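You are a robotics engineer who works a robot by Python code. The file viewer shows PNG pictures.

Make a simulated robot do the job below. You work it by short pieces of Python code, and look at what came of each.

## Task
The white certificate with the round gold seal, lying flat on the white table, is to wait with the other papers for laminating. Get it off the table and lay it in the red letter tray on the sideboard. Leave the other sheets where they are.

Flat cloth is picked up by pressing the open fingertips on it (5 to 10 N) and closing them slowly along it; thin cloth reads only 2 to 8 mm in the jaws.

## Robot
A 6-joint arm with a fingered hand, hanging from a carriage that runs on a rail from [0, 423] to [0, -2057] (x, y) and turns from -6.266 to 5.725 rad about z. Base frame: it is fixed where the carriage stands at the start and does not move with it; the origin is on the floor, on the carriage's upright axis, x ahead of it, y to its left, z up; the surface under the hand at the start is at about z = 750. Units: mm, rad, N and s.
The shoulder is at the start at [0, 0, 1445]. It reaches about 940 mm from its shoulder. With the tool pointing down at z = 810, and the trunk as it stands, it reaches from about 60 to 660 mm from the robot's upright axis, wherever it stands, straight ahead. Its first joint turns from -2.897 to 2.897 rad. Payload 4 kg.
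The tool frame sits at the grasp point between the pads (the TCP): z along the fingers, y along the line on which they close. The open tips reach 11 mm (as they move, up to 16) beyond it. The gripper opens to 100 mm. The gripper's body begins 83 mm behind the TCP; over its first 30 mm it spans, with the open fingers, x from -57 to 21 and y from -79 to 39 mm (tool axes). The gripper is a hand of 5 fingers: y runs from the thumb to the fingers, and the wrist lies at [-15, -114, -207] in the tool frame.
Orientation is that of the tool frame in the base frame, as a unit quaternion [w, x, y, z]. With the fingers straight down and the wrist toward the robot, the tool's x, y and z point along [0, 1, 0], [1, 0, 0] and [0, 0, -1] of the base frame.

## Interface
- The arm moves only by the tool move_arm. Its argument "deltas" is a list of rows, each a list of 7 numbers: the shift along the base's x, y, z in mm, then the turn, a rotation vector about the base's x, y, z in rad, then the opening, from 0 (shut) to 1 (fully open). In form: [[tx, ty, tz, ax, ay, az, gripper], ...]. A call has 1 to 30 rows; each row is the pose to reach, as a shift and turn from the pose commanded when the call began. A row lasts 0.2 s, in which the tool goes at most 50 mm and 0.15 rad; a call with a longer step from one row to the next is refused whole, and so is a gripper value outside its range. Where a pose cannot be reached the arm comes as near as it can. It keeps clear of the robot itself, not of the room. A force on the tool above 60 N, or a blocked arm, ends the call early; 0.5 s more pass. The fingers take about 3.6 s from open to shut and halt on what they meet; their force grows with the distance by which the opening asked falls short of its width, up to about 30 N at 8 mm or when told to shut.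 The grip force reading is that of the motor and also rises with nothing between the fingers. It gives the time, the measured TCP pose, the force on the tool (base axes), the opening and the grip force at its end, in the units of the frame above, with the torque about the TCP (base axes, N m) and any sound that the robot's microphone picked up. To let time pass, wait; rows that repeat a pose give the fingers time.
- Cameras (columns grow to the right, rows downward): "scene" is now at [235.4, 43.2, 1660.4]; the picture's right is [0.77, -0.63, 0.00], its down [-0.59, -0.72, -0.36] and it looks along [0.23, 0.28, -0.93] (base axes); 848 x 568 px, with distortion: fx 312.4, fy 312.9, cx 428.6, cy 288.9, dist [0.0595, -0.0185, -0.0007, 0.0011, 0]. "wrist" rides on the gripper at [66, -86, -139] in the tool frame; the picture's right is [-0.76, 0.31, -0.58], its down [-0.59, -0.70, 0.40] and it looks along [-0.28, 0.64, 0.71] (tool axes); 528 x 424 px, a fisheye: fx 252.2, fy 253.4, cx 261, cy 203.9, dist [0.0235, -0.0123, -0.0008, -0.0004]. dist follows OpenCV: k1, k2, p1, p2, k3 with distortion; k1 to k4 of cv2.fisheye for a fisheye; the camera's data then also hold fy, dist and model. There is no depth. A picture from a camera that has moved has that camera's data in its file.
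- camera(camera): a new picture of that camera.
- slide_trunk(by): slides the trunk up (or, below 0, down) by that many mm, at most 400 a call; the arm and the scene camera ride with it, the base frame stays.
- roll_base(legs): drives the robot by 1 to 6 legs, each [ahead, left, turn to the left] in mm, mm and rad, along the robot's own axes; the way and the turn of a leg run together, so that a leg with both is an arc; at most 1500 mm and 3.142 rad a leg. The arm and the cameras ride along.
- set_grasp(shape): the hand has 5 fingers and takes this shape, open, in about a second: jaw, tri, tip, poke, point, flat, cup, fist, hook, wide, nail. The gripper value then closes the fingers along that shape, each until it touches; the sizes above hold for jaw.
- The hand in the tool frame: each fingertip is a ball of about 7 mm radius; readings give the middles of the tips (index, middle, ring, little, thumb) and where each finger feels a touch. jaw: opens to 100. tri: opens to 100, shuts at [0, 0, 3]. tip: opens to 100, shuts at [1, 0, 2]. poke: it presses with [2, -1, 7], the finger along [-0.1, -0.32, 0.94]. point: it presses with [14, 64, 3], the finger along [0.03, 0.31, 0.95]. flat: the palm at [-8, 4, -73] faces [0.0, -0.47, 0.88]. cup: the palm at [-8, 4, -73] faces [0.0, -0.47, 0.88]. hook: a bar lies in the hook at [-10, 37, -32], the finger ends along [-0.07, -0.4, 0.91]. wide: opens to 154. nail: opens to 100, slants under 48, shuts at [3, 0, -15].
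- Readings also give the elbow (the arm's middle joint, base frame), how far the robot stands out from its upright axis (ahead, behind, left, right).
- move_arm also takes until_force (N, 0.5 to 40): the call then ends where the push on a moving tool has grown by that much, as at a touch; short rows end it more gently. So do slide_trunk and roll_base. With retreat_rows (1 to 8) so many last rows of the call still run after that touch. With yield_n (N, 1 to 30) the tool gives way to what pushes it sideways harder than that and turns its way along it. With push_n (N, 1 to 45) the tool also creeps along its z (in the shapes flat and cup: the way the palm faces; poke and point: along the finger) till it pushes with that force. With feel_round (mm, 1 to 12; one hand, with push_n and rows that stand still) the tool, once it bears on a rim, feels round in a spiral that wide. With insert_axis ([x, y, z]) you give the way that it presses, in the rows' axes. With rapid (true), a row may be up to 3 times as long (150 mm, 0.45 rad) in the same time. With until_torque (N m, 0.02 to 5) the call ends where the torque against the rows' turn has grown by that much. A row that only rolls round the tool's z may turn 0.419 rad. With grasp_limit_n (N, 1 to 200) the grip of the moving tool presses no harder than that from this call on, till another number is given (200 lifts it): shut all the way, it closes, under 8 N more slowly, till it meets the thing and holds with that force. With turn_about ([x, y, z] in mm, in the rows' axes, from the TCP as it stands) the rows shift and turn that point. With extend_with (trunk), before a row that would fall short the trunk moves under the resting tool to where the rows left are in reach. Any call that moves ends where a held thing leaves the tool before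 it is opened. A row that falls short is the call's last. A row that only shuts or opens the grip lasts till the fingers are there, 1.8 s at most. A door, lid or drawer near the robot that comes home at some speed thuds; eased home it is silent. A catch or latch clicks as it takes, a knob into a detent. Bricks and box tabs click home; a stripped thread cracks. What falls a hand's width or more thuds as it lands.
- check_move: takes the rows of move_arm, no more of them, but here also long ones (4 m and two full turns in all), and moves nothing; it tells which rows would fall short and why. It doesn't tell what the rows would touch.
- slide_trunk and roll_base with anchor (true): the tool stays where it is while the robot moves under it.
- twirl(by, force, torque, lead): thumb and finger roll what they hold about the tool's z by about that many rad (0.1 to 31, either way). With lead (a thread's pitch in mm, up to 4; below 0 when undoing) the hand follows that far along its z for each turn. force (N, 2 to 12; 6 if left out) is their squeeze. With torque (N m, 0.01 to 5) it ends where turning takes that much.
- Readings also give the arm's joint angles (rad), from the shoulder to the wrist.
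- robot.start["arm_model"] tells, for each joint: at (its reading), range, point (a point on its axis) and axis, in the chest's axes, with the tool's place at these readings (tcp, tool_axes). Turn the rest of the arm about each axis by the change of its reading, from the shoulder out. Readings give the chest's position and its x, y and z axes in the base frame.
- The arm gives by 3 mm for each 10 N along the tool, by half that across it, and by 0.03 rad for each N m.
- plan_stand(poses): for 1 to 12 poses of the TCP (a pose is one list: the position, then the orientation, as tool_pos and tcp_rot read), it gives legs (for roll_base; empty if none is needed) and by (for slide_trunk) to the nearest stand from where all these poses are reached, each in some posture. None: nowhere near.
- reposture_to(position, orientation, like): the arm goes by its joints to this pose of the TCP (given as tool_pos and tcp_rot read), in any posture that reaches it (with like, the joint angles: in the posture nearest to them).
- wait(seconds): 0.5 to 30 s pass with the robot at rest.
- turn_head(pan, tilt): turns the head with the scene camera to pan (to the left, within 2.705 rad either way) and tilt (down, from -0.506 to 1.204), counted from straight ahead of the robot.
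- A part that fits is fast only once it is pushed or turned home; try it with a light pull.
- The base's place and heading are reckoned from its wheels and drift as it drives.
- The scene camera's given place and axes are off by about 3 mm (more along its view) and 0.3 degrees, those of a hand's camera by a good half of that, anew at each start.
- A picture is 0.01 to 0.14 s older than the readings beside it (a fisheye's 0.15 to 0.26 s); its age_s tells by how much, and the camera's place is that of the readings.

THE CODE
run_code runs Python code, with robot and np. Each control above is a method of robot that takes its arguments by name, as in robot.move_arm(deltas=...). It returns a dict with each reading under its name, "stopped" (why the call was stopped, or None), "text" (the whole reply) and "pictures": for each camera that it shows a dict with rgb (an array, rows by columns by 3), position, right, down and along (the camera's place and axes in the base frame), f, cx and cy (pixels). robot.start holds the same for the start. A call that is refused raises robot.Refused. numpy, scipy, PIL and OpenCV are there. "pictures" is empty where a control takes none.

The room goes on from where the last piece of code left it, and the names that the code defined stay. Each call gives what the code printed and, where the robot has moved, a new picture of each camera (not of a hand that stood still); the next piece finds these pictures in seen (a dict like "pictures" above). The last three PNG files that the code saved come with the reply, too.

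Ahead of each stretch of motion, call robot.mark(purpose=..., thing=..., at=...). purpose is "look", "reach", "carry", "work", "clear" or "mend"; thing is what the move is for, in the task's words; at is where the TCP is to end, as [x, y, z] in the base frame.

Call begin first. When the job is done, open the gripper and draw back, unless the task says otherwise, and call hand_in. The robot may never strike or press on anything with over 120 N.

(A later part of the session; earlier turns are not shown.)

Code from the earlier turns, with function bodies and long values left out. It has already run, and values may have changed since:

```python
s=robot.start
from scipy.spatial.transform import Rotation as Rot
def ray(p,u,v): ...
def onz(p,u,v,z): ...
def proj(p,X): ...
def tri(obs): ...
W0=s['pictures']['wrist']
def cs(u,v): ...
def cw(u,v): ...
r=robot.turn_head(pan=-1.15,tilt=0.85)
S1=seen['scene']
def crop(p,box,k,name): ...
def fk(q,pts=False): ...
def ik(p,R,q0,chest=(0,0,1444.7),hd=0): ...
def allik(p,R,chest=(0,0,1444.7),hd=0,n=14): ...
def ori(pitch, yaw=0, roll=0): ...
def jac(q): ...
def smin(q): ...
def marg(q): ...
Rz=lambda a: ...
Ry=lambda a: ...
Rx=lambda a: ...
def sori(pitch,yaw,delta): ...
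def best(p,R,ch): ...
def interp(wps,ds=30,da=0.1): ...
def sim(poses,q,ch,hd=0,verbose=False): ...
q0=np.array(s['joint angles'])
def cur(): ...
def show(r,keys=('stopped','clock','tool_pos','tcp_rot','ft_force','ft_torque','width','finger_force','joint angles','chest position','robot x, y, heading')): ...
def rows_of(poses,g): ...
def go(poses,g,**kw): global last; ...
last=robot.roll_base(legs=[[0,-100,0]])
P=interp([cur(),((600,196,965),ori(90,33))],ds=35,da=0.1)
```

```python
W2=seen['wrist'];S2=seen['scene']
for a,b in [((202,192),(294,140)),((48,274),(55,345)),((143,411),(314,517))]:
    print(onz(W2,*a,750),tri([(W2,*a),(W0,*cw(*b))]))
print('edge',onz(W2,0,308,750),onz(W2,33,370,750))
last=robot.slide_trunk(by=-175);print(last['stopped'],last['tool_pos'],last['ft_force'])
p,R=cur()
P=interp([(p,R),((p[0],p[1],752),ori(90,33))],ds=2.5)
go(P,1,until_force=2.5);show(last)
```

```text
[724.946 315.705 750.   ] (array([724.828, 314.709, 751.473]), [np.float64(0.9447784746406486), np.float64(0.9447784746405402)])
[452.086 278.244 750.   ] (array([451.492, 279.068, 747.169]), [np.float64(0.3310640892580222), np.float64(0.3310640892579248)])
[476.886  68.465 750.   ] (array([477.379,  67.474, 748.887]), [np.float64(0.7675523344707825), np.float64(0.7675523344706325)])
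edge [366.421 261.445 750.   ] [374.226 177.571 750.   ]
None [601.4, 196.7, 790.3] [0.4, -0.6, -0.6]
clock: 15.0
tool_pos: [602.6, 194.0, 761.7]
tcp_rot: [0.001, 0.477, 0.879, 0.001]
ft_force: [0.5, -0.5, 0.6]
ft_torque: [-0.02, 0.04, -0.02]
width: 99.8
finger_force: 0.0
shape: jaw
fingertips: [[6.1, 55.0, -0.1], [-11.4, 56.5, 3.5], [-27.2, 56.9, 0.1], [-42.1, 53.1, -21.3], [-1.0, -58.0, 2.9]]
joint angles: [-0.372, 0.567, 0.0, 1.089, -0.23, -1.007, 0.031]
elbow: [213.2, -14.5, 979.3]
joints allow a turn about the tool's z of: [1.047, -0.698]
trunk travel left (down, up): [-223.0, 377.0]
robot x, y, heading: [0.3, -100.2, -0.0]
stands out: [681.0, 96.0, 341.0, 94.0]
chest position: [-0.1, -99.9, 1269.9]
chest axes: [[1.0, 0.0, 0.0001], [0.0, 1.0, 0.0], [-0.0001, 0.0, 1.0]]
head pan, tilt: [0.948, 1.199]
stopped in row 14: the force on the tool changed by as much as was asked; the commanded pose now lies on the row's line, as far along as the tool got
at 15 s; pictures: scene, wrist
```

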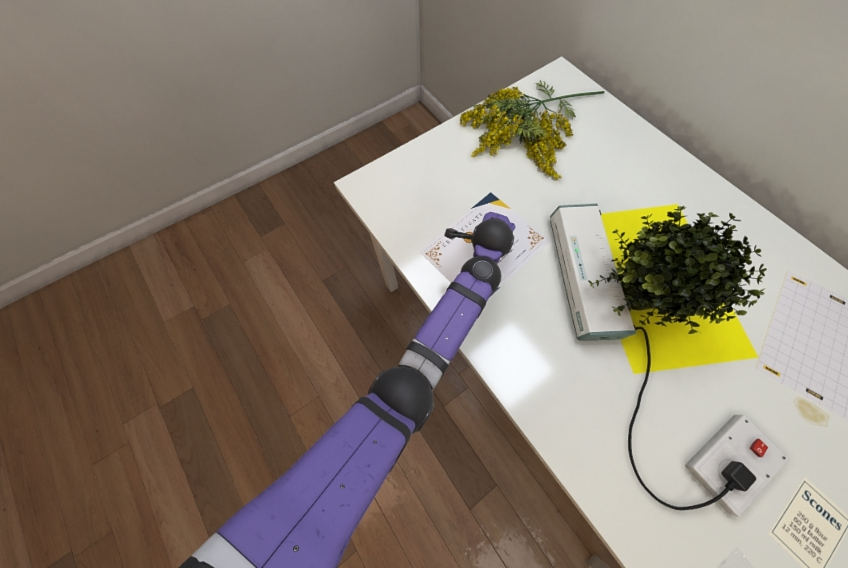

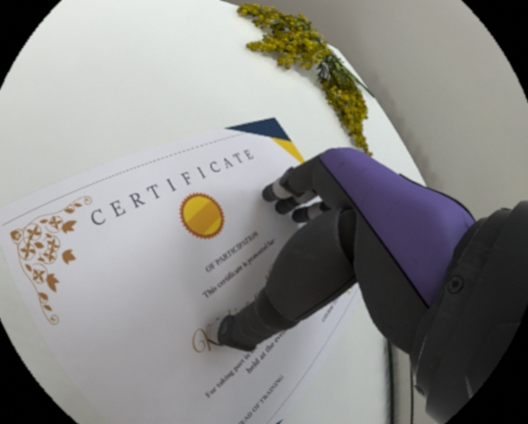

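```python
robot.mark(purpose='work',thing='white certificate: slide it over the table edge',at=[458,190,760])
p,R=cur()
n=18
P=[(p,R)]*4
for i in range(1,n+1):
    u=i/n;u=0.5*u+0.5*(3*u*u-2*u**3)
    P.append((p+u*np.array([458-p[0],-4,0]),Rz(-7.3*u)@R))
go(P,1,push_n=4);show(last)
```

```text
clock: 19.8
tool_pos: [457.4, 193.0, 759.5]
tcp_rot: [0.002, 0.528, 0.849, -0.002]
ft_force: [0.2, -0.1, 2.9]
ft_torque: [-0.01, -0.01, 0.03]
width: 99.9
finger_force: 0.0
shape: jaw
fingertips: [[6.1, 55.0, -0.1], [-11.4, 56.5, 3.5], [-27.2, 56.9, 0.1], [-42.1, 53.1, -21.3], [-1.0, -58.0, 2.9]]
joint angles: [-0.618, 0.187, 0.0, 1.67, 0.286, -1.204, -0.143]
elbow: [89.1, -38.0, 908.4]
joints allow a turn about the tool's z of: [0.0, 0.0]
trunk travel left (down, up): [-223.0, 377.0]
robot x, y, heading: [0.3, -100.2, -0.0]
stands out: [535.0, 99.0, 333.0, 99.0]
chest position: [-0.0, -99.8, 1269.9]
chest axes: [[1.0, 0.0, 0.0002], [0.0, 1.0, 0.0001], [-0.0002, -0.0001, 1.0]]
head pan, tilt: [0.948, 1.199]
at 20 s; pictures: scene, wrist
```

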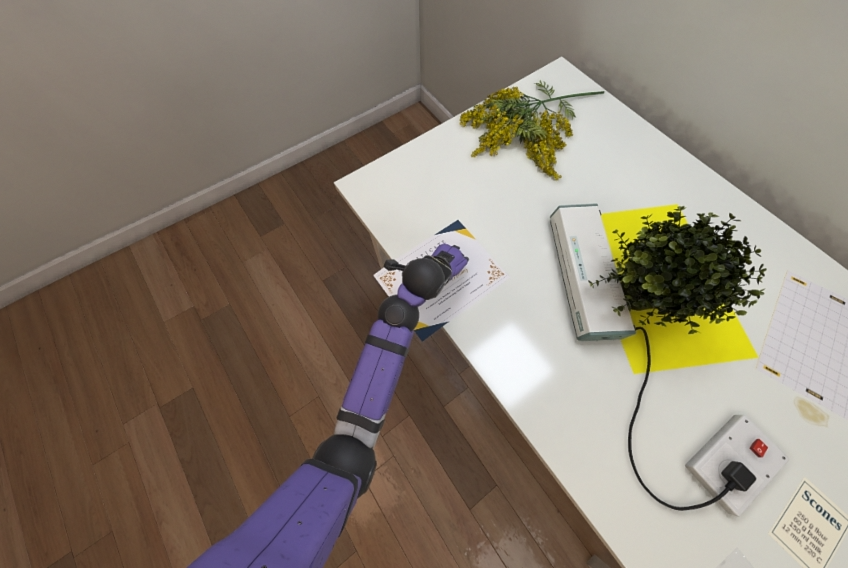

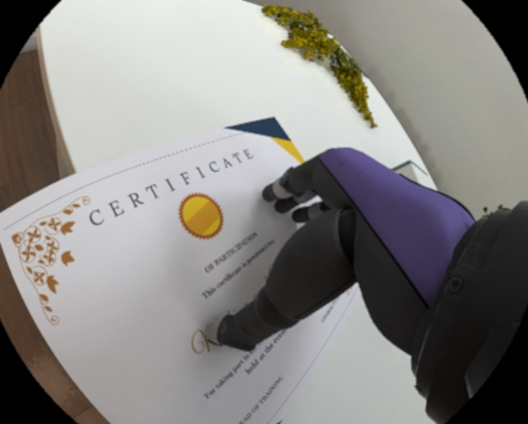

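```python
W3=seen['wrist'];S3=seen['scene']
crop(S3,(350,200,530,360),7,'a.png')
for a in [(459,220),(510,274),(373,274),(422,341),(334,182),(600,541),(443,326)]: print('S',a,onz(S3,*a,750.5))
for a in [(275,117),(77,172),(52,90),(41,25),(110,423),(0,213)]: print('W',a,onz(W3,*a,750.5))
q=np.array(last['joint angles'])
p,R=cur()
for pt in (10,15,20):
    w=[(p,R),((452,192,790),ori(88,26)),((360,178,835),sori(55,0,26)),((275,158,832),sori(pt,0,26))]
    q1,b=sim(interp(w),q,(0,-100,1270))
    w=[((275,158,752),sori(pt,0,26)),((345,190,750),sori(pt,0,26)),((345,190,950),sori(pt,0,26))]
    q2,c=sim(interp(w),q1,(0,-100,1190))
    print(pt,q1,b,c)
```

```text
S (459, 220) [586.431 295.207 750.5  ]
S (510, 274) [593.156  90.662 750.5  ]
S (373, 274) [308.006 295.646 750.5  ]
S (422, 341) [310.244  80.787 750.5  ]
S (334, 182) [371.103 605.325 750.5  ]
S (600, 541) [ 365.042 -417.131  750.5  ]
S (443, 326) [372.347  80.927 750.5  ]
W (275, 117) [591.738 296.034 750.5  ]
W (77, 172) [379.238 295.514 750.5  ]
W (52, 90) [379.747 371.172 750.5  ]
W (41, 25) [379.677 472.859 750.5  ]
W (110, 423) [318.189 163.57  750.5  ]
W (0, 213) [323.234 290.965 750.5  ]
10 [-1.563 -0.263  0.     1.363  1.442  0.617  0.62 ] {'err': np.float64(0.0), 'step': np.float64(0.15), 'trav': np.float64(6.8), 'marg': np.float64(0.02), 'smin': np.float64(-0.11)} {'err': np.float64(0.0), 'step': np.float64(0.17), 'trav': np.float64(3.7), 'marg': np.float64(0.02), 'smin': np.float64(-0.18)}
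15 [-1.602 -0.305  0.     1.477  1.405  0.512  0.555] {'err': np.float64(0.0), 'step': np.float64(0.16), 'trav': np.float64(6.4), 'marg': np.float64(0.06), 'smin': np.float64(-0.11)} {'err': np.float64(0.0), 'step': np.float64(0.17), 'trav': np.float64(3.4), 'marg': np.float64(0.06), 'smin': np.float64(-0.21)}
20 [-1.632 -0.34   0.     1.579  1.378  0.41   0.503] {'err': np.float64(0.0), 'step': np.float64(0.14), 'trav': np.float64(6.2), 'marg': np.float64(0.09), 'smin': np.float64(-0.11)} {'err': np.float64(0.0), 'step': np.float64(0.17), 'trav': np.float64(3.2), 'marg': np.float64(0.09), 'smin': np.float64(-0.23)}
at 20 s; pictures: a.png
```

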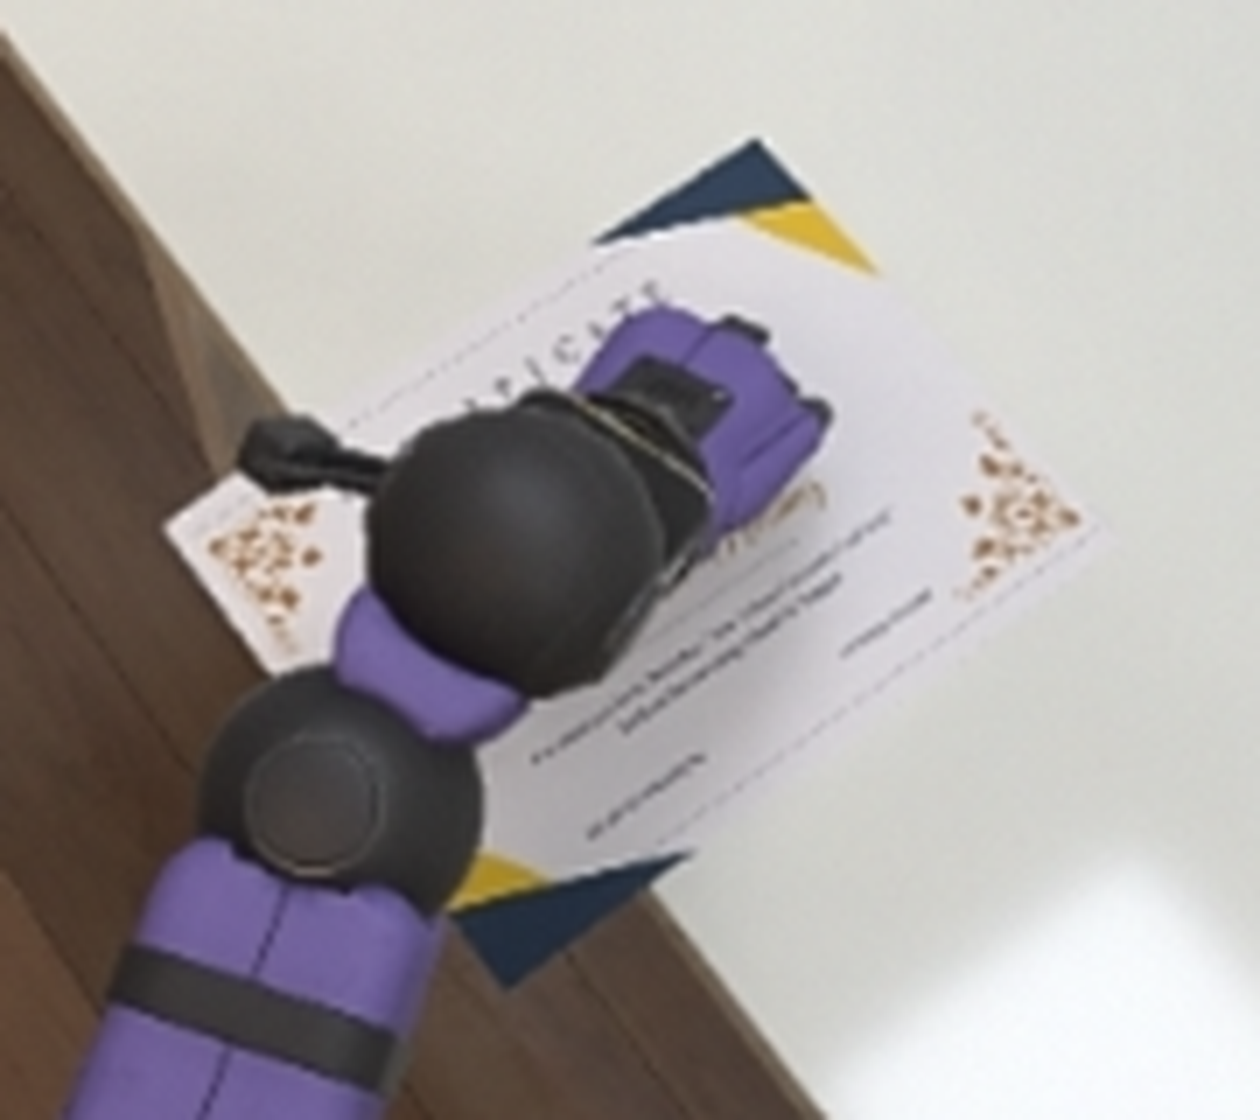

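```python
from scipy.interpolate import PchipInterpolator
def smooth(wps,ds=30,da=0.1):
    R_0=wps[0][1]
    X=np.array([np.r_[np.array(p,float),Rot.from_matrix(R@R_0.T).as_rotvec()] for p,R in wps])
    d=np.diff(X,axis=0)
    t=np.r_[0,np.cumsum(np.maximum(np.linalg.norm(d[:,:3],axis=1)/ds,np.linalg.norm(d[:,3:],axis=1)/da))]
    f=PchipInterpolator(t,X);n=int(np.ceil(t[-1]))
    return [(x[:3],Rot.from_rotvec(x[3:]).as_matrix()@R_0) for x in f(np.linspace(0,t[-1],n+1)[1:])]
RG_=sori(12,0,28)
p,R=cur()
P=smooth([(p,R),((456,193,780),ori(89,26)),((375,188,832),sori(58,0,27)),((282,180,840),RG_)],ds=20,da=0.095)
G=np.clip(np.linspace(1.06,0.6,len(P)),0,1)
HP=np.array([[0,-68,3],[0,-58,11],[0,-75,-50],[20,-79,-100],[-57,-79,-113],[66,-106,-139],[-15,-160,-207]])
for (pp,RR) in P:
    X=pp+HP@RR.T;m=X[:,0]>300
    print(pp,(X[m,2].min()-751).round(0) if m.any() else None)
print(sim(P,np.array(last['joint angles']),(0,-100,1270)))
c=robot.check_move(deltas=rows_of(P,G));print(c['text'])
if 'every row is in reach' in c['text']:
    robot.mark(purpose='reach',thing='overhanging edge of the white certificate',at=[347,189,749])
    go(P,G);show(last)
```

```text
[456.089 193.    779.465] 17.0
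[452.491 192.884 790.028] 25.0
[445.756 192.54  799.421] 31.0
[436.558 192.014 807.668] 36.0
[425.578 191.348 814.768] 39.0
[413.495 190.587 820.714] 41.0
[400.987 189.774 825.504] 42.0
[388.734 188.954 829.132] 43.0
[377.415 188.171 831.596] 42.0
[367.109 187.425 833.203] 41.0
[356.766 186.636 834.659] 39.0
[346.338 185.804 835.975] 38.0
[335.825 184.929 837.135] 36.0
[325.228 184.015 838.122] None
[314.547 183.063 838.918] None
[303.781 182.075 839.508] None
[292.932 181.053 839.874] None
[282. 180. 840.] None
(array([-1.504, -0.268,  0.   ,  1.451,  1.287,  0.608,  0.526]), {'err': np.float64(0.0), 'step': np.float64(0.14), 'trav': np.float64(6.2), 'marg': np.float64(0.18), 'smin': np.float64(-0.12)})
every row is in reach
fingertips at the last pose, as now bent (base frame): [[290.0, 185.0, 893.0], [302.0, 172.0, 893.0], [306.0, 155.0, 892.0], [294.0, 132.0, 890.0], [272.0, 181.0, 782.0]]
clock: 23.9
tool_pos: [280.9, 180.4, 840.2]
tcp_rot: [0.298, 0.426, 0.639, 0.566]
ft_force: [0.3, 1.4, -0.1]
ft_torque: [-0.01, -0.02, 0.02]
width: 57.8
finger_force: 0.0
shape: jaw
fingertips: [[6.1, 34.2, 4.3], [-11.0, 35.0, 4.3], [-26.7, 37.9, 0.5], [-41.9, 38.5, -14.4], [0.3, -30.7, 2.2]]
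joint angles: [-1.508, -0.265, 0.0, 1.445, 1.299, 0.611, 0.536]
elbow: [-0.7, -159.8, 904.2]
joints allow a turn about the tool's z of: [0.175, -0.349]
trunk travel left (down, up): [-223.0, 377.0]
robot x, y, heading: [0.3, -100.2, -0.0]
stands out: [314.0, 94.0, 297.0, 129.0]
chest position: [-0.2, -99.7, 1269.9]
chest axes: [[1.0, 0.0, 0.0], [0.0, 1.0, 0.0002], [0.0, -0.0002, 1.0]]
head pan, tilt: [0.948, 1.199]
at 24 s; pictures: scene, wrist
```

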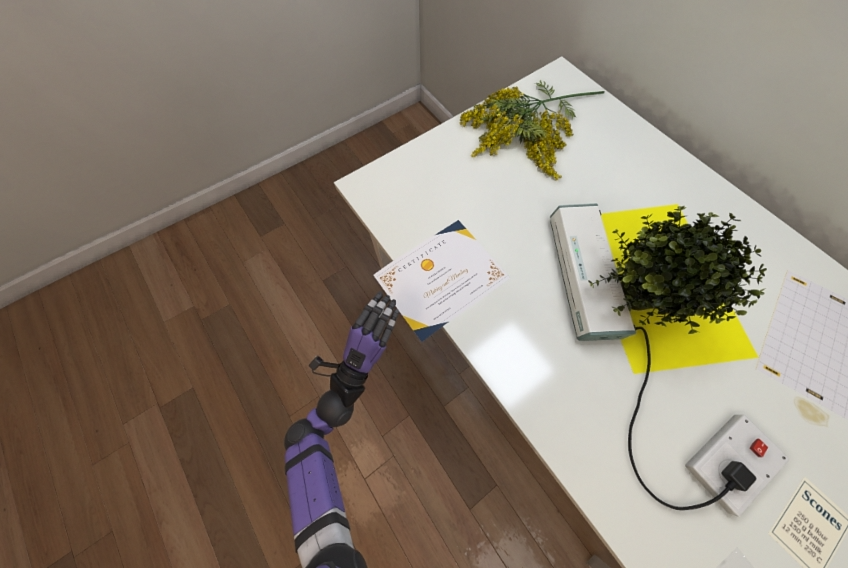

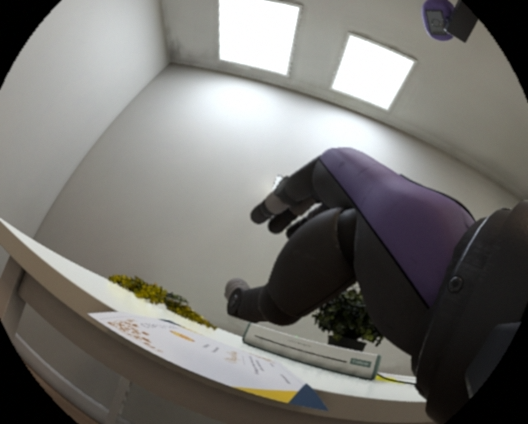

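```python
W4=seen['wrist'];S4=seen['scene']
print(tri([(S4,373,274),(W4,88,314)]),tri([(S4,422,341),(W4,327,409)]))
last=robot.slide_trunk(by=-90);show(last)
```

```text
(array([309.909, 294.27 , 744.794]), [np.float64(4.178910486269445), np.float64(4.178910486269536)]) (array([311.125,  83.074, 744.659]), [np.float64(1.2161159468665383), np.float64(1.2161159468665004)])
clock: 25.5
tool_pos: [281.3, 180.4, 750.4]
tcp_rot: [0.296, 0.426, 0.641, 0.565]
ft_force: [-1.3, 0.3, 0.4]
ft_torque: [-0.01, -0.02, -0.02]
width: 59.6
finger_force: 0.0
shape: jaw
fingertips: [[6.2, 37.3, 3.6], [-10.6, 37.9, 2.7], [-26.7, 37.9, 0.5], [-41.9, 38.5, -14.4], [-0.1, -38.1, 3.0]]
joint angles: [-1.51, -0.269, 0.0, 1.452, 1.292, 0.604, 0.531]
elbow: [-5.1, -160.6, 813.2]
trunk travel left (down, up): [-133.0, 467.0]
robot x, y, heading: [0.3, -100.2, -0.0]
stands out: [314.0, 94.0, 297.0, 130.0]
chest position: [-0.2, -98.7, 1180.3]
chest axes: [[1.0, 0.0, 0.0], [0.0, 1.0, 0.0001], [0.0, -0.0001, 1.0]]
head pan, tilt: [0.948, 1.199]
at 26 s; pictures: scene, wrist
```

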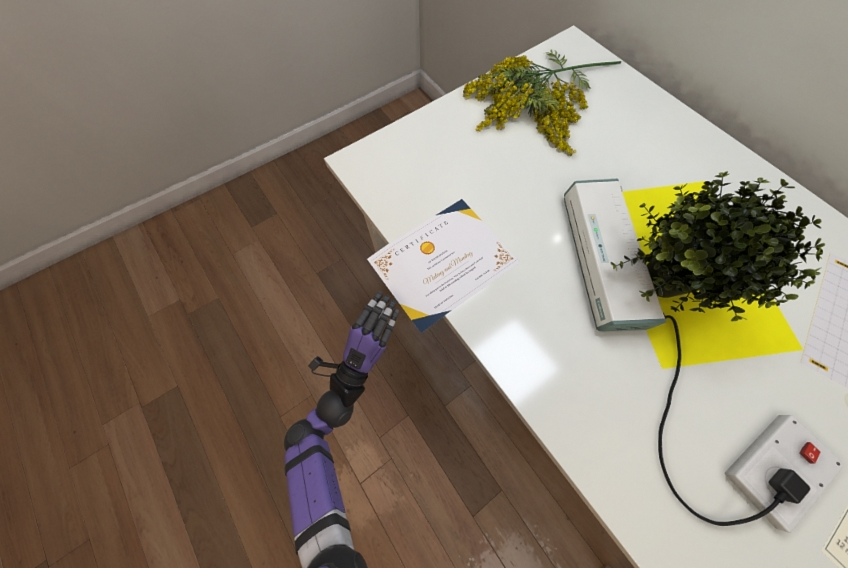

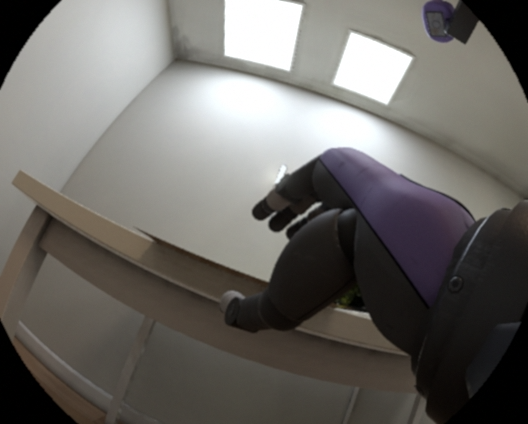

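```python
p,R=cur()
P=interp([(p,R),((345,190,751),RG_)],ds=11)
G=list(np.linspace(0.57,0.36,len(P)))
go(P,G);print(last['stopped'],last['tool_pos'],last['ft_force'],last['width'],last['fingertips'])
Sx=robot.camera(camera='scene')['pictures']['scene']
crop(Sx,(340,180,540,360),6,'a.png')
if last['stopped'] is None:
    last=robot.move_arm(deltas=[[0,0,0,0,0,0,0]]*3,grasp_limit_n=15);show(last)
```

```text
None [345.5, 189.3, 749.5] [0.8, 0.5, 0.7] 34.6 [[5.6, 23.0, 4.0], [-10.7, 24.9, 3.5], [-27.6, 25.2, 1.4], [-43.5, 27.1, -11.7], [0.7, -22.1, 1.5]]
clock: 29.9
tool_pos: [345.2, 189.4, 749.4]
tcp_rot: [0.296, 0.426, 0.641, 0.566]
ft_force: [0.2, 0.3, 0.1]
mean force: [0.29, 0.0, 0.1]
ft_torque: [-0.01, -0.04, 0.02]
width: 0.0
finger_force: 15.3
shape: jaw
fingertips: [[6.6, 11.7, 3.5], [-11.1, 5.0, 5.3], [-26.9, 3.4, 0.2], [-43.2, 5.6, -12.5], [2.2, -0.1, 2.1]]
joint angles: [-1.129, -0.223, 0.0, 1.457, 0.855, 0.7, 0.396]
elbow: [-20.1, -144.4, 810.5]
joints allow a turn about the tool's z of: [0.698, -0.175]
trunk travel left (down, up): [-133.0, 467.0]
robot x, y, heading: [0.3, -100.2, -0.0]
stands out: [371.0, 94.0, 307.0, 119.0]
chest position: [-0.2, -98.8, 1180.3]
chest axes: [[1.0, 0.0, 0.0], [0.0, 1.0, 0.0], [0.0, 0.0, 1.0]]
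head pan, tilt: [0.948, 1.199]
at 30 s; pictures: scene, wrist, a.png
```

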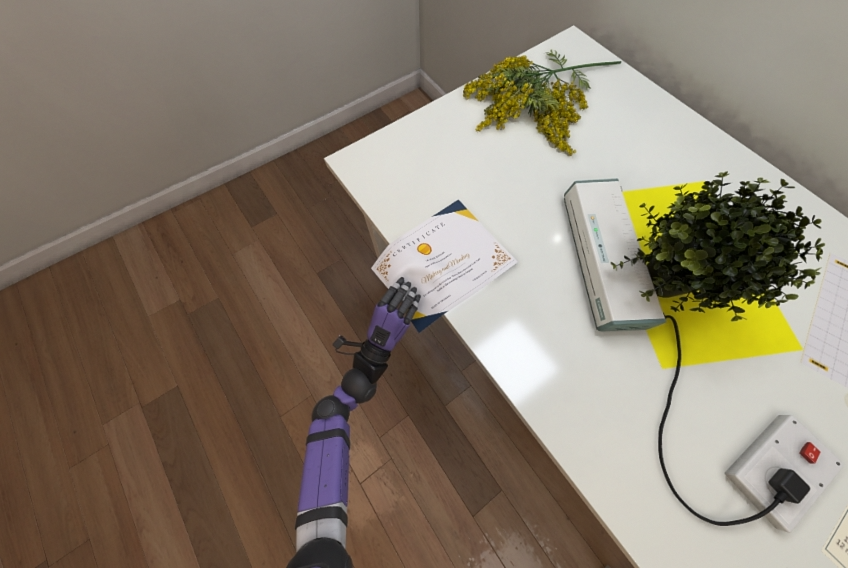

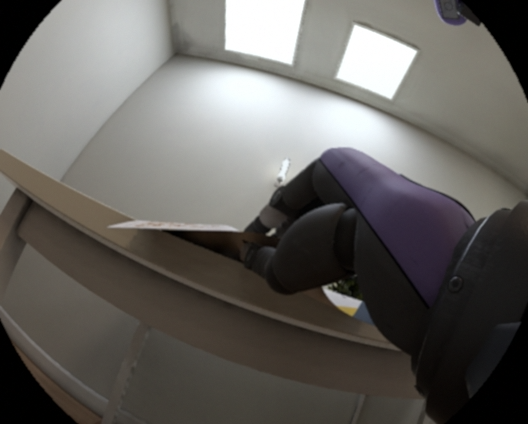

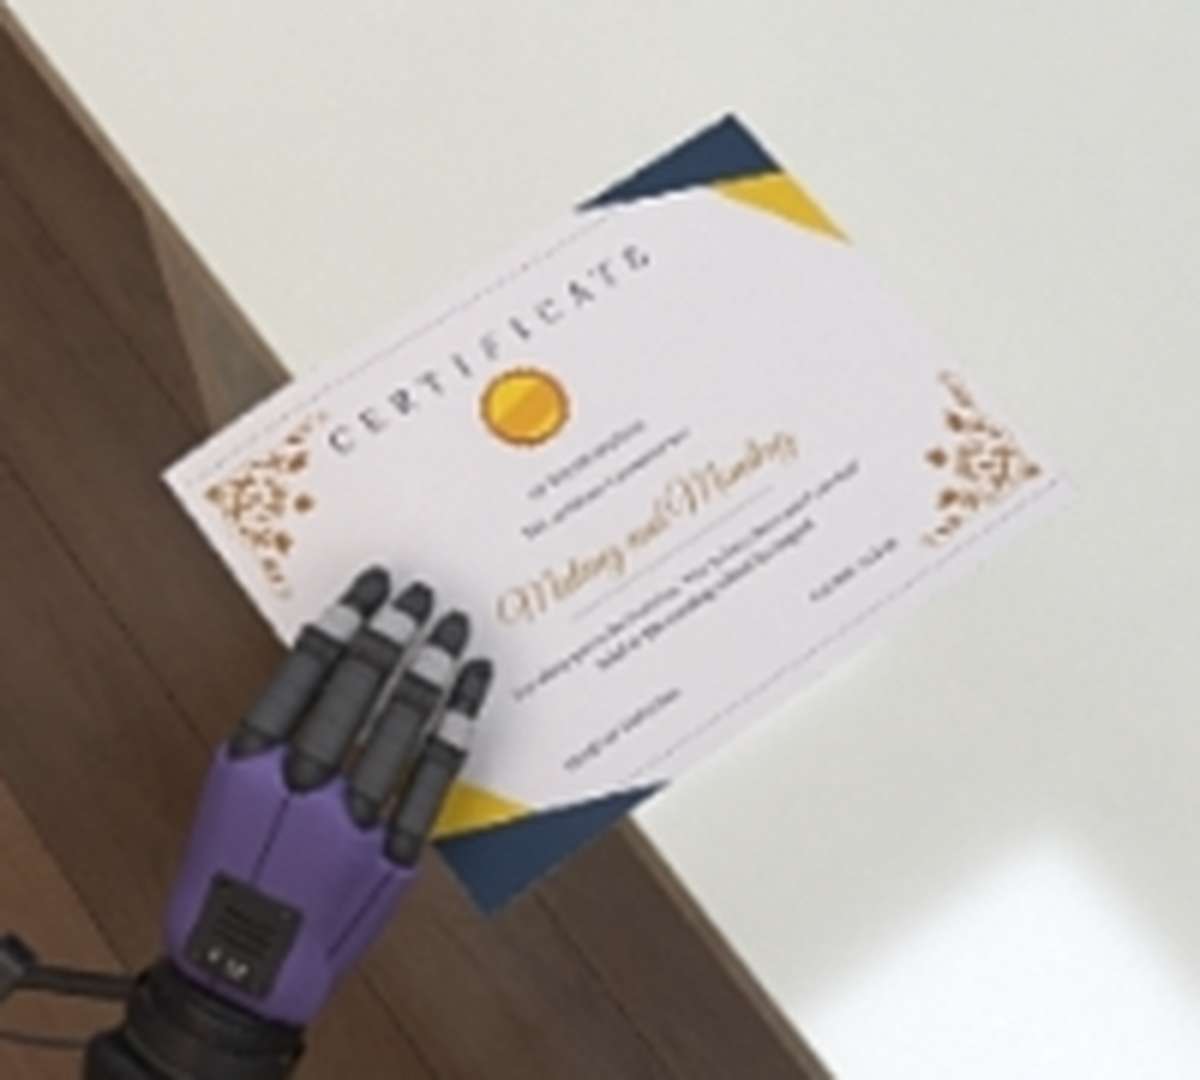

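```python
crop(seen['scene'],(340,180,540,360),6,'a.png')
robot.mark(purpose='carry',thing='white certificate with the gold seal',at=[340,180,930])
p,R=cur()
P=[(p+np.array([-5,-10,180])*u,R) for u in (0.03,0.09,0.18,0.3,0.43,0.56,0.69,0.81,0.91,0.97,1.0)]
go(P,0);show(last)
Sx=robot.camera(camera='scene')['pictures']['scene']
crop(Sx,(290,110,570,360),4.5,'b.png')
```

```text
clock: 32.5
tool_pos: [339.3, 179.3, 931.3]
tcp_rot: [0.298, 0.426, 0.641, 0.565]
ft_force: [-0.1, 0.2, -0.2]
ft_torque: [-0.02, 0.04, 0.02]
width: 0.0
finger_force: 14.9
shape: jaw
fingertips: [[6.6, 11.7, 3.5], [-11.2, 4.7, 3.5], [-26.9, 3.4, 0.2], [-43.2, 5.6, -12.5], [0.6, 1.1, 1.6]]
joint angles: [-1.058, -0.365, 0.0, 2.168, 0.578, 0.265, -0.031]
elbow: [-45.4, -184.7, 818.3]
joints allow a turn about the tool's z of: [0.873, -1.745]
trunk travel left (down, up): [-133.0, 467.0]
robot x, y, heading: [0.3, -100.2, -0.0]
stands out: [365.0, 118.0, 297.0, 160.0]
chest position: [-0.2, -98.8, 1180.3]
chest axes: [[1.0, 0.0, 0.0], [0.0, 1.0, 0.0], [0.0, 0.0, 1.0]]
head pan, tilt: [0.948, 1.199]
at 33 s; pictures: scene, wrist, a.png, b.png
```

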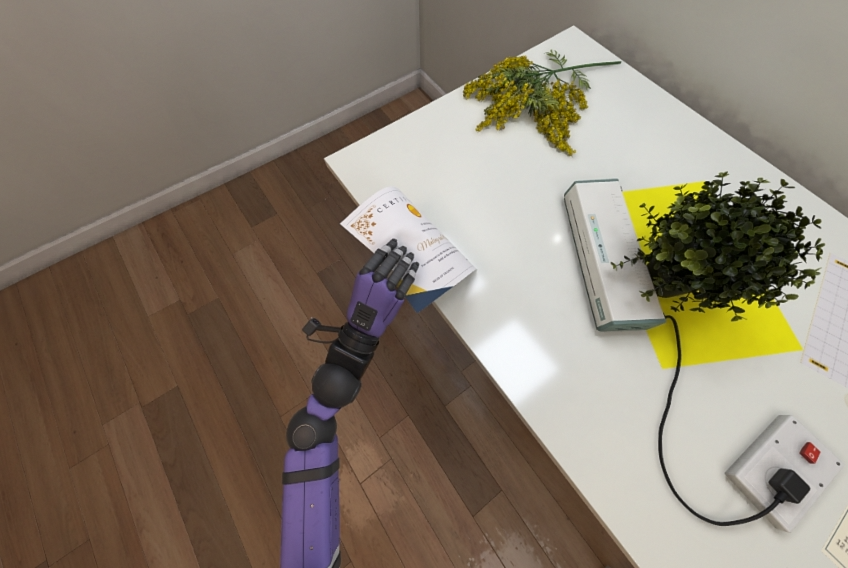

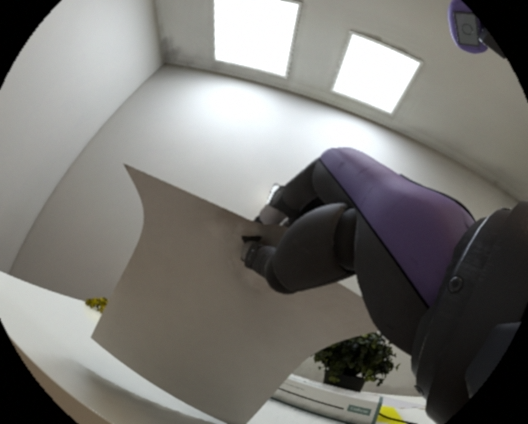

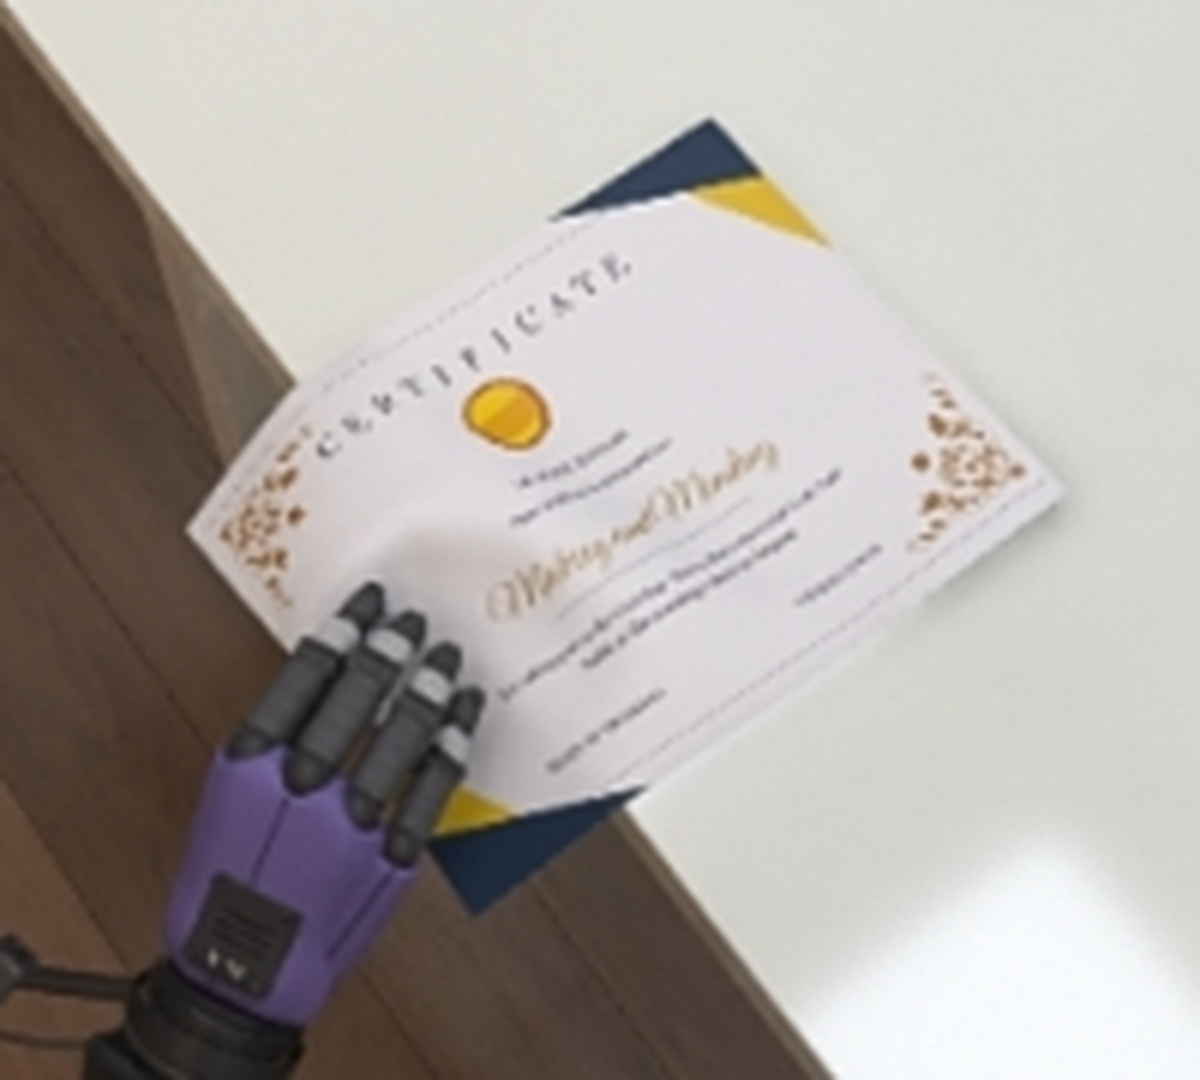

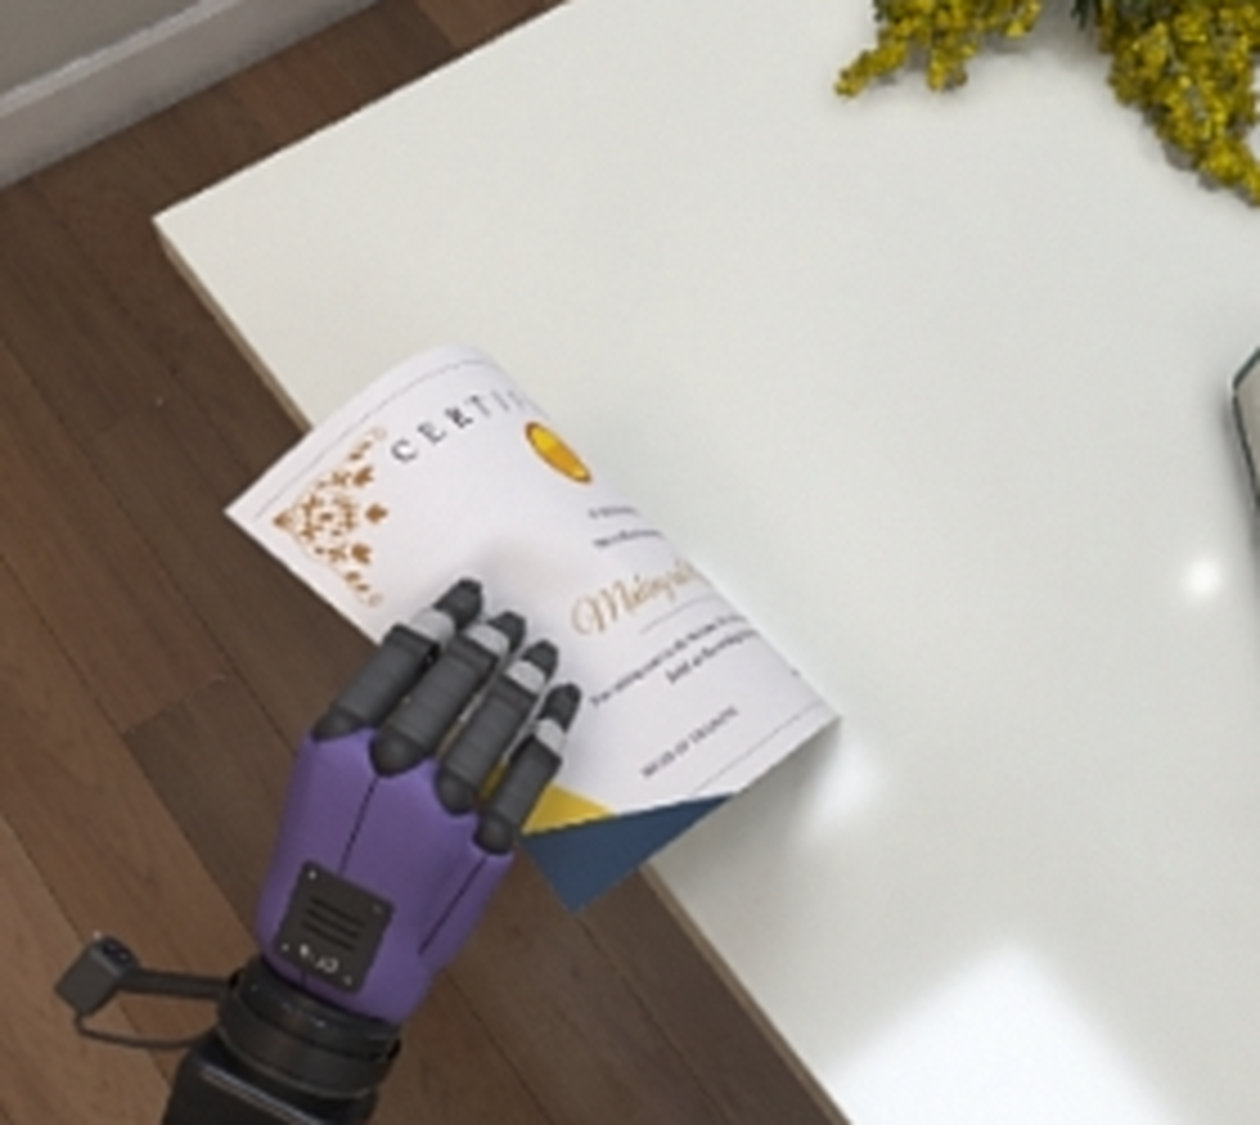

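```python
W5=robot.camera(camera='wrist')['pictures']['wrist'];S5=robot.camera(camera='scene')['pictures']['scene']
crop(W5,(0,100,460,424),3,'a.png')
print(W5['position'],S5['position'])
print('near-left',tri([(S5,340,223.5),(W5,124,164)]))
def ony(p,u,v,y,ax=1):
    d=ray(p,u,v); return p['position']+d*(y-p['position'][ax])/d[ax]
for y in (260,275,290): print(y,[ony(W5,*a,y) for a in [(124,164),(143,215),(125,270),(91,337)]])
for y in (50,65,80): print(y,[ony(W5,*a,y) for a in [(375,331),(315,352),(280,385),(246,423)]])
for z in (890,910,930): print(onz(S5,418,312.5,z),onz(S5,477,270,z),onz(S5,390,186,z))
```

```text
[171.8 172.3 879.6] [ 232.6  -53.9 1395.1]
near-left (array([286.23 , 272.308, 937.573]), [np.float64(3.665682590275438), np.float64(3.6656825902754293)])
260 [array([276.76 , 260.   , 930.409]), array([325.192, 260.   , 922.324]), array([340.09 , 260.   , 883.581]), array([334.932, 260.   , 829.354])]
275 [array([294.712, 275.   , 939.099]), array([351.428, 275.   , 929.631]), array([368.874, 275.   , 884.262]), array([362.833, 275.   , 820.761])]
290 [array([312.664, 290.   , 947.789]), array([377.664, 290.   , 936.939]), array([397.657, 290.   , 884.942]), array([390.735, 290.   , 812.167])]
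50 [array([393.932,  50.   , 912.311]), array([560.503,  50.   , 880.788]), array([713.805,  50.   , 792.64 ]), array([944.049,  50.   , 607.777])]
65 [array([366.688,  65.   , 908.299]), array([512.829,  65.   , 880.642]), array([647.328,  65.   , 803.306]), array([849.333,  65.   , 641.116])]
80 [array([339.443,  80.   , 904.287]), array([465.155,  80.   , 880.496]), array([580.852,  80.   , 813.971]), array([754.617,  80.   , 674.454])]
[308.146  81.885 890.   ] [438.186  85.179 890.   ] [412.563 327.372 890.   ]
[305.154  76.508 910.   ] [430.045  79.672 910.   ] [405.437 312.275 910.   ]
[302.163  71.132 930.   ] [421.905  74.165 930.   ] [398.311 297.178 930.   ]
at 33 s; pictures: a.png
```

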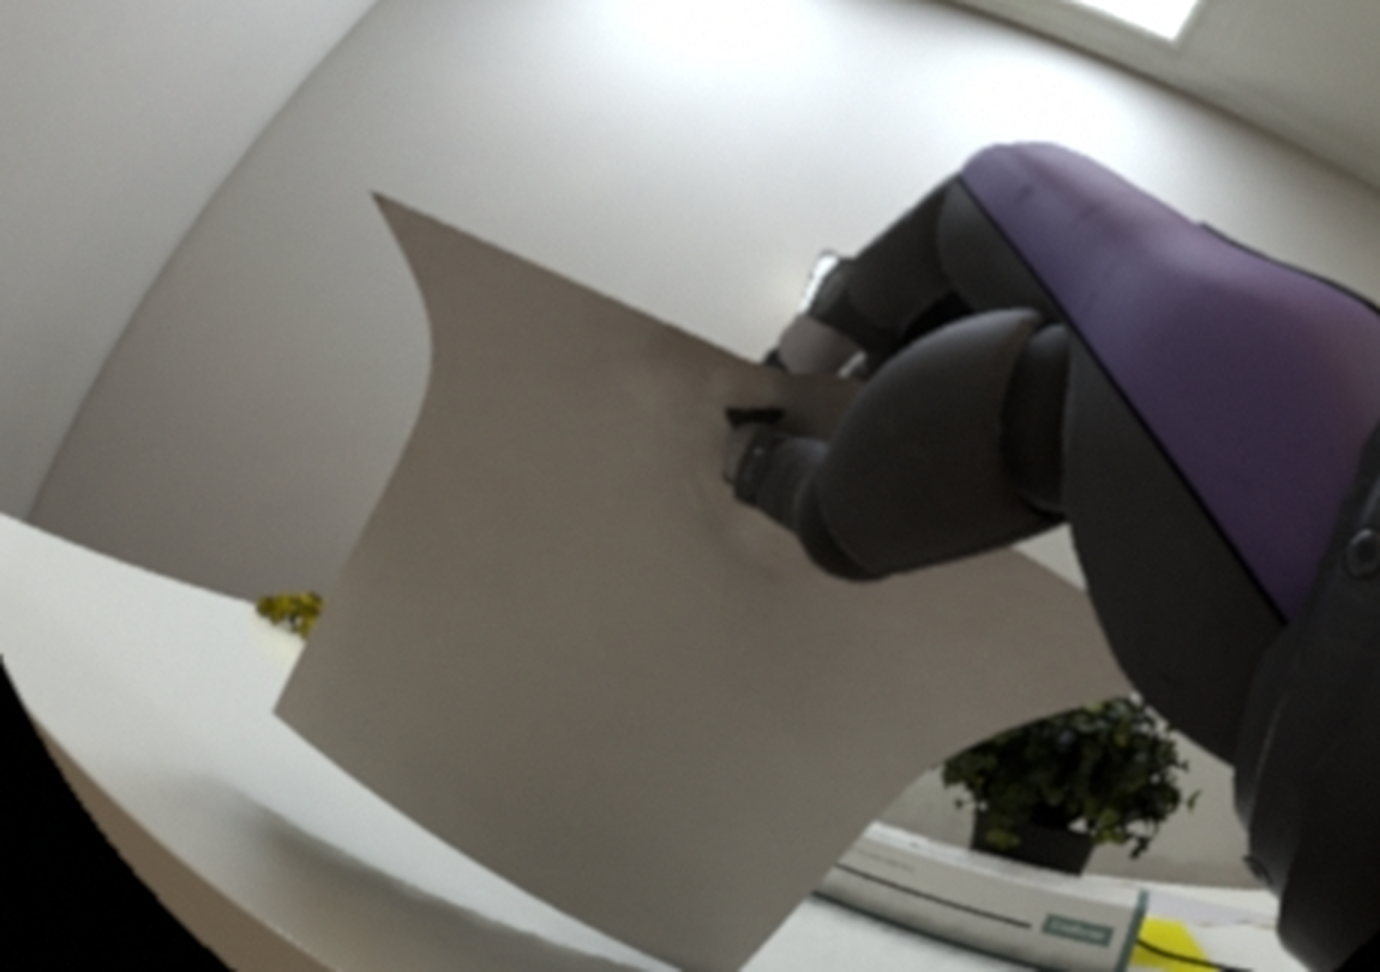

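```python
print('plant',[onz(S5,613,266,z) for z in (850,900,950)])
p,R=cur()
RC=Rz(7)@Rx(-8)@Rz(-7)@RG_
P=interp([(p,R),((395,205,1075),RC)],ds=20)
print(sim(P,np.array(last['joint angles']),(0,-100,1180)))
c=robot.check_move(deltas=rows_of(P,0));print(c['text'])
if 'every row is in reach' in c['text']:
    robot.mark(purpose='carry',thing='white certificate, to the red letter tray',at=[530,-2065,850])
    go(P,0);print(last['stopped'],last['tool_pos'],last['finger_force'])
    if last['stopped'] is None:
        last=robot.turn_head(pan=0.65,tilt=1.0)
        th=np.radians(-80);d=np.array([0,-800.,0])
        leg=Rz(-np.degrees(th)/2)@d*(th/2)/np.sin(th/2)
        print(leg)
        last=robot.roll_base(legs=[[0,-680,0],[float(leg[0]),float(leg[1]),float(th)]]);show(last)
```

```text
plant [array([666.454, -46.876, 850.   ]), array([626.658, -47.52 , 900.   ]), array([586.862, -48.164, 950.   ])]
(array([-0.84 , -0.05 ,  0.   ,  2.418,  0.338, -0.344, -0.298]), {'err': np.float64(0.0), 'step': np.float64(0.08), 'trav': np.float64(1.9), 'marg': np.float64(0.15), 'smin': np.float64(-0.24)})
every row is in reach
fingertips at the last pose, as now bent (base frame): [[398.0, 214.0, 1085.0], [405.0, 198.0, 1078.0], [409.0, 182.0, 1079.0], [406.0, 163.0, 1084.0], [397.0, 208.0, 1075.0]]
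None [395.6, 206.4, 1073.5] 14.9
[ 558.505 -665.601    0.   ]
clock: 44.0
tool_pos: [380.2, -1904.9, 1073.3]
tcp_rot: [0.589, 0.736, 0.273, 0.194]
ft_force: [-0.2, -0.7, -1.2]
ft_torque: [-0.01, 0.0, 0.02]
width: 0.0
finger_force: 14.4
shape: jaw
fingertips: [[5.3, 13.4, 2.7], [-11.0, 3.1, 3.7], [-26.9, 3.4, 0.2], [-43.2, 5.6, -12.5], [1.8, 2.6, 1.3]]
joint angles: [-0.84, -0.052, 0.0, 2.412, 0.335, -0.335, -0.298]
elbow: [18.7, -1590.2, 808.3]
trunk travel left (down, up): [-133.0, 467.0]
robot x, y, heading: [0.4, -1580.8, -1.368]
stands out: [420.0, 100.0, 325.0, 100.0]
chest position: [1.4, -1580.0, 1180.6]
chest axes: [[0.2021, -0.9794, 0.0001], [0.9794, 0.2021, 0.0002], [-0.0002, 0.0001, 1.0]]
head pan, tilt: [0.651, 1.0]
cut short: leg 2
at 44 s; pictures: scene, wrist
```

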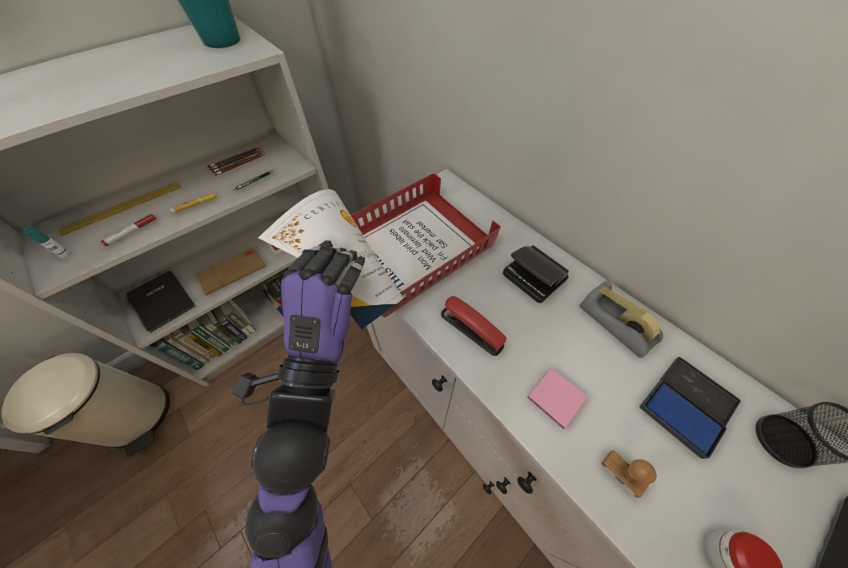

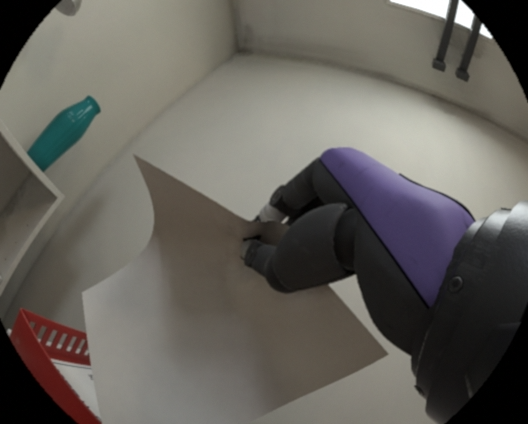

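```python
W6=robot.camera(camera='wrist')['pictures']['wrist'];S6=robot.camera(camera='scene')['pictures']['scene']
print(S6['position'],W6['position'])
crop(S6,(250,150,520,340),5,'a.png')
crop(W6,(0,124,420,424),3,'b.png')
print('pink',tri([(S6,557,397),(S1,599.5,157.7)]))
print('knob',tri([(S6,438,384),(S1,553.5,185.3)]))
print('sideboard far corner',tri([(S6,445,168),(S1,506,123)]))
print('tray far right top',tri([(S6,500,226),(S1,550,126)]))
print('tray far left top',tri([(S6,435,174),(S1,511.5,119.5)]))
print('tray near left top',tri([(W6,22,309),(S1,494,140.7)]))
```

```text
[   93.3 -1821.7  1407.6] [  332.8 -1746.3  1019.5]
pink (array([   56.133, -2101.686,   798.744]), [np.float64(7.221462797724711), np.float64(7.221462797724734)])
knob (array([  247.085, -1981.148,   647.285]), [np.float64(5.988546149816639), np.float64(5.988546149816689)])
sideboard far corner (array([  692.38 , -2411.244,   786.892]), [np.float64(1.8798837328124915), np.float64(1.8798837328123745)])
tray far right top (array([  390.881, -2310.979,   844.675]), [np.float64(2.4446433940950456), np.float64(2.4446433940951344)])
tray far left top (array([  640.986, -2321.509,   844.271]), [np.float64(1.7094833227898871), np.float64(1.7094833227897692)])
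tray near left top (array([  661.188, -1988.855,   848.435]), [np.float64(6.198667016066401), np.float64(6.198667016066129)])
at 44 s; pictures: a.png, b.png
```

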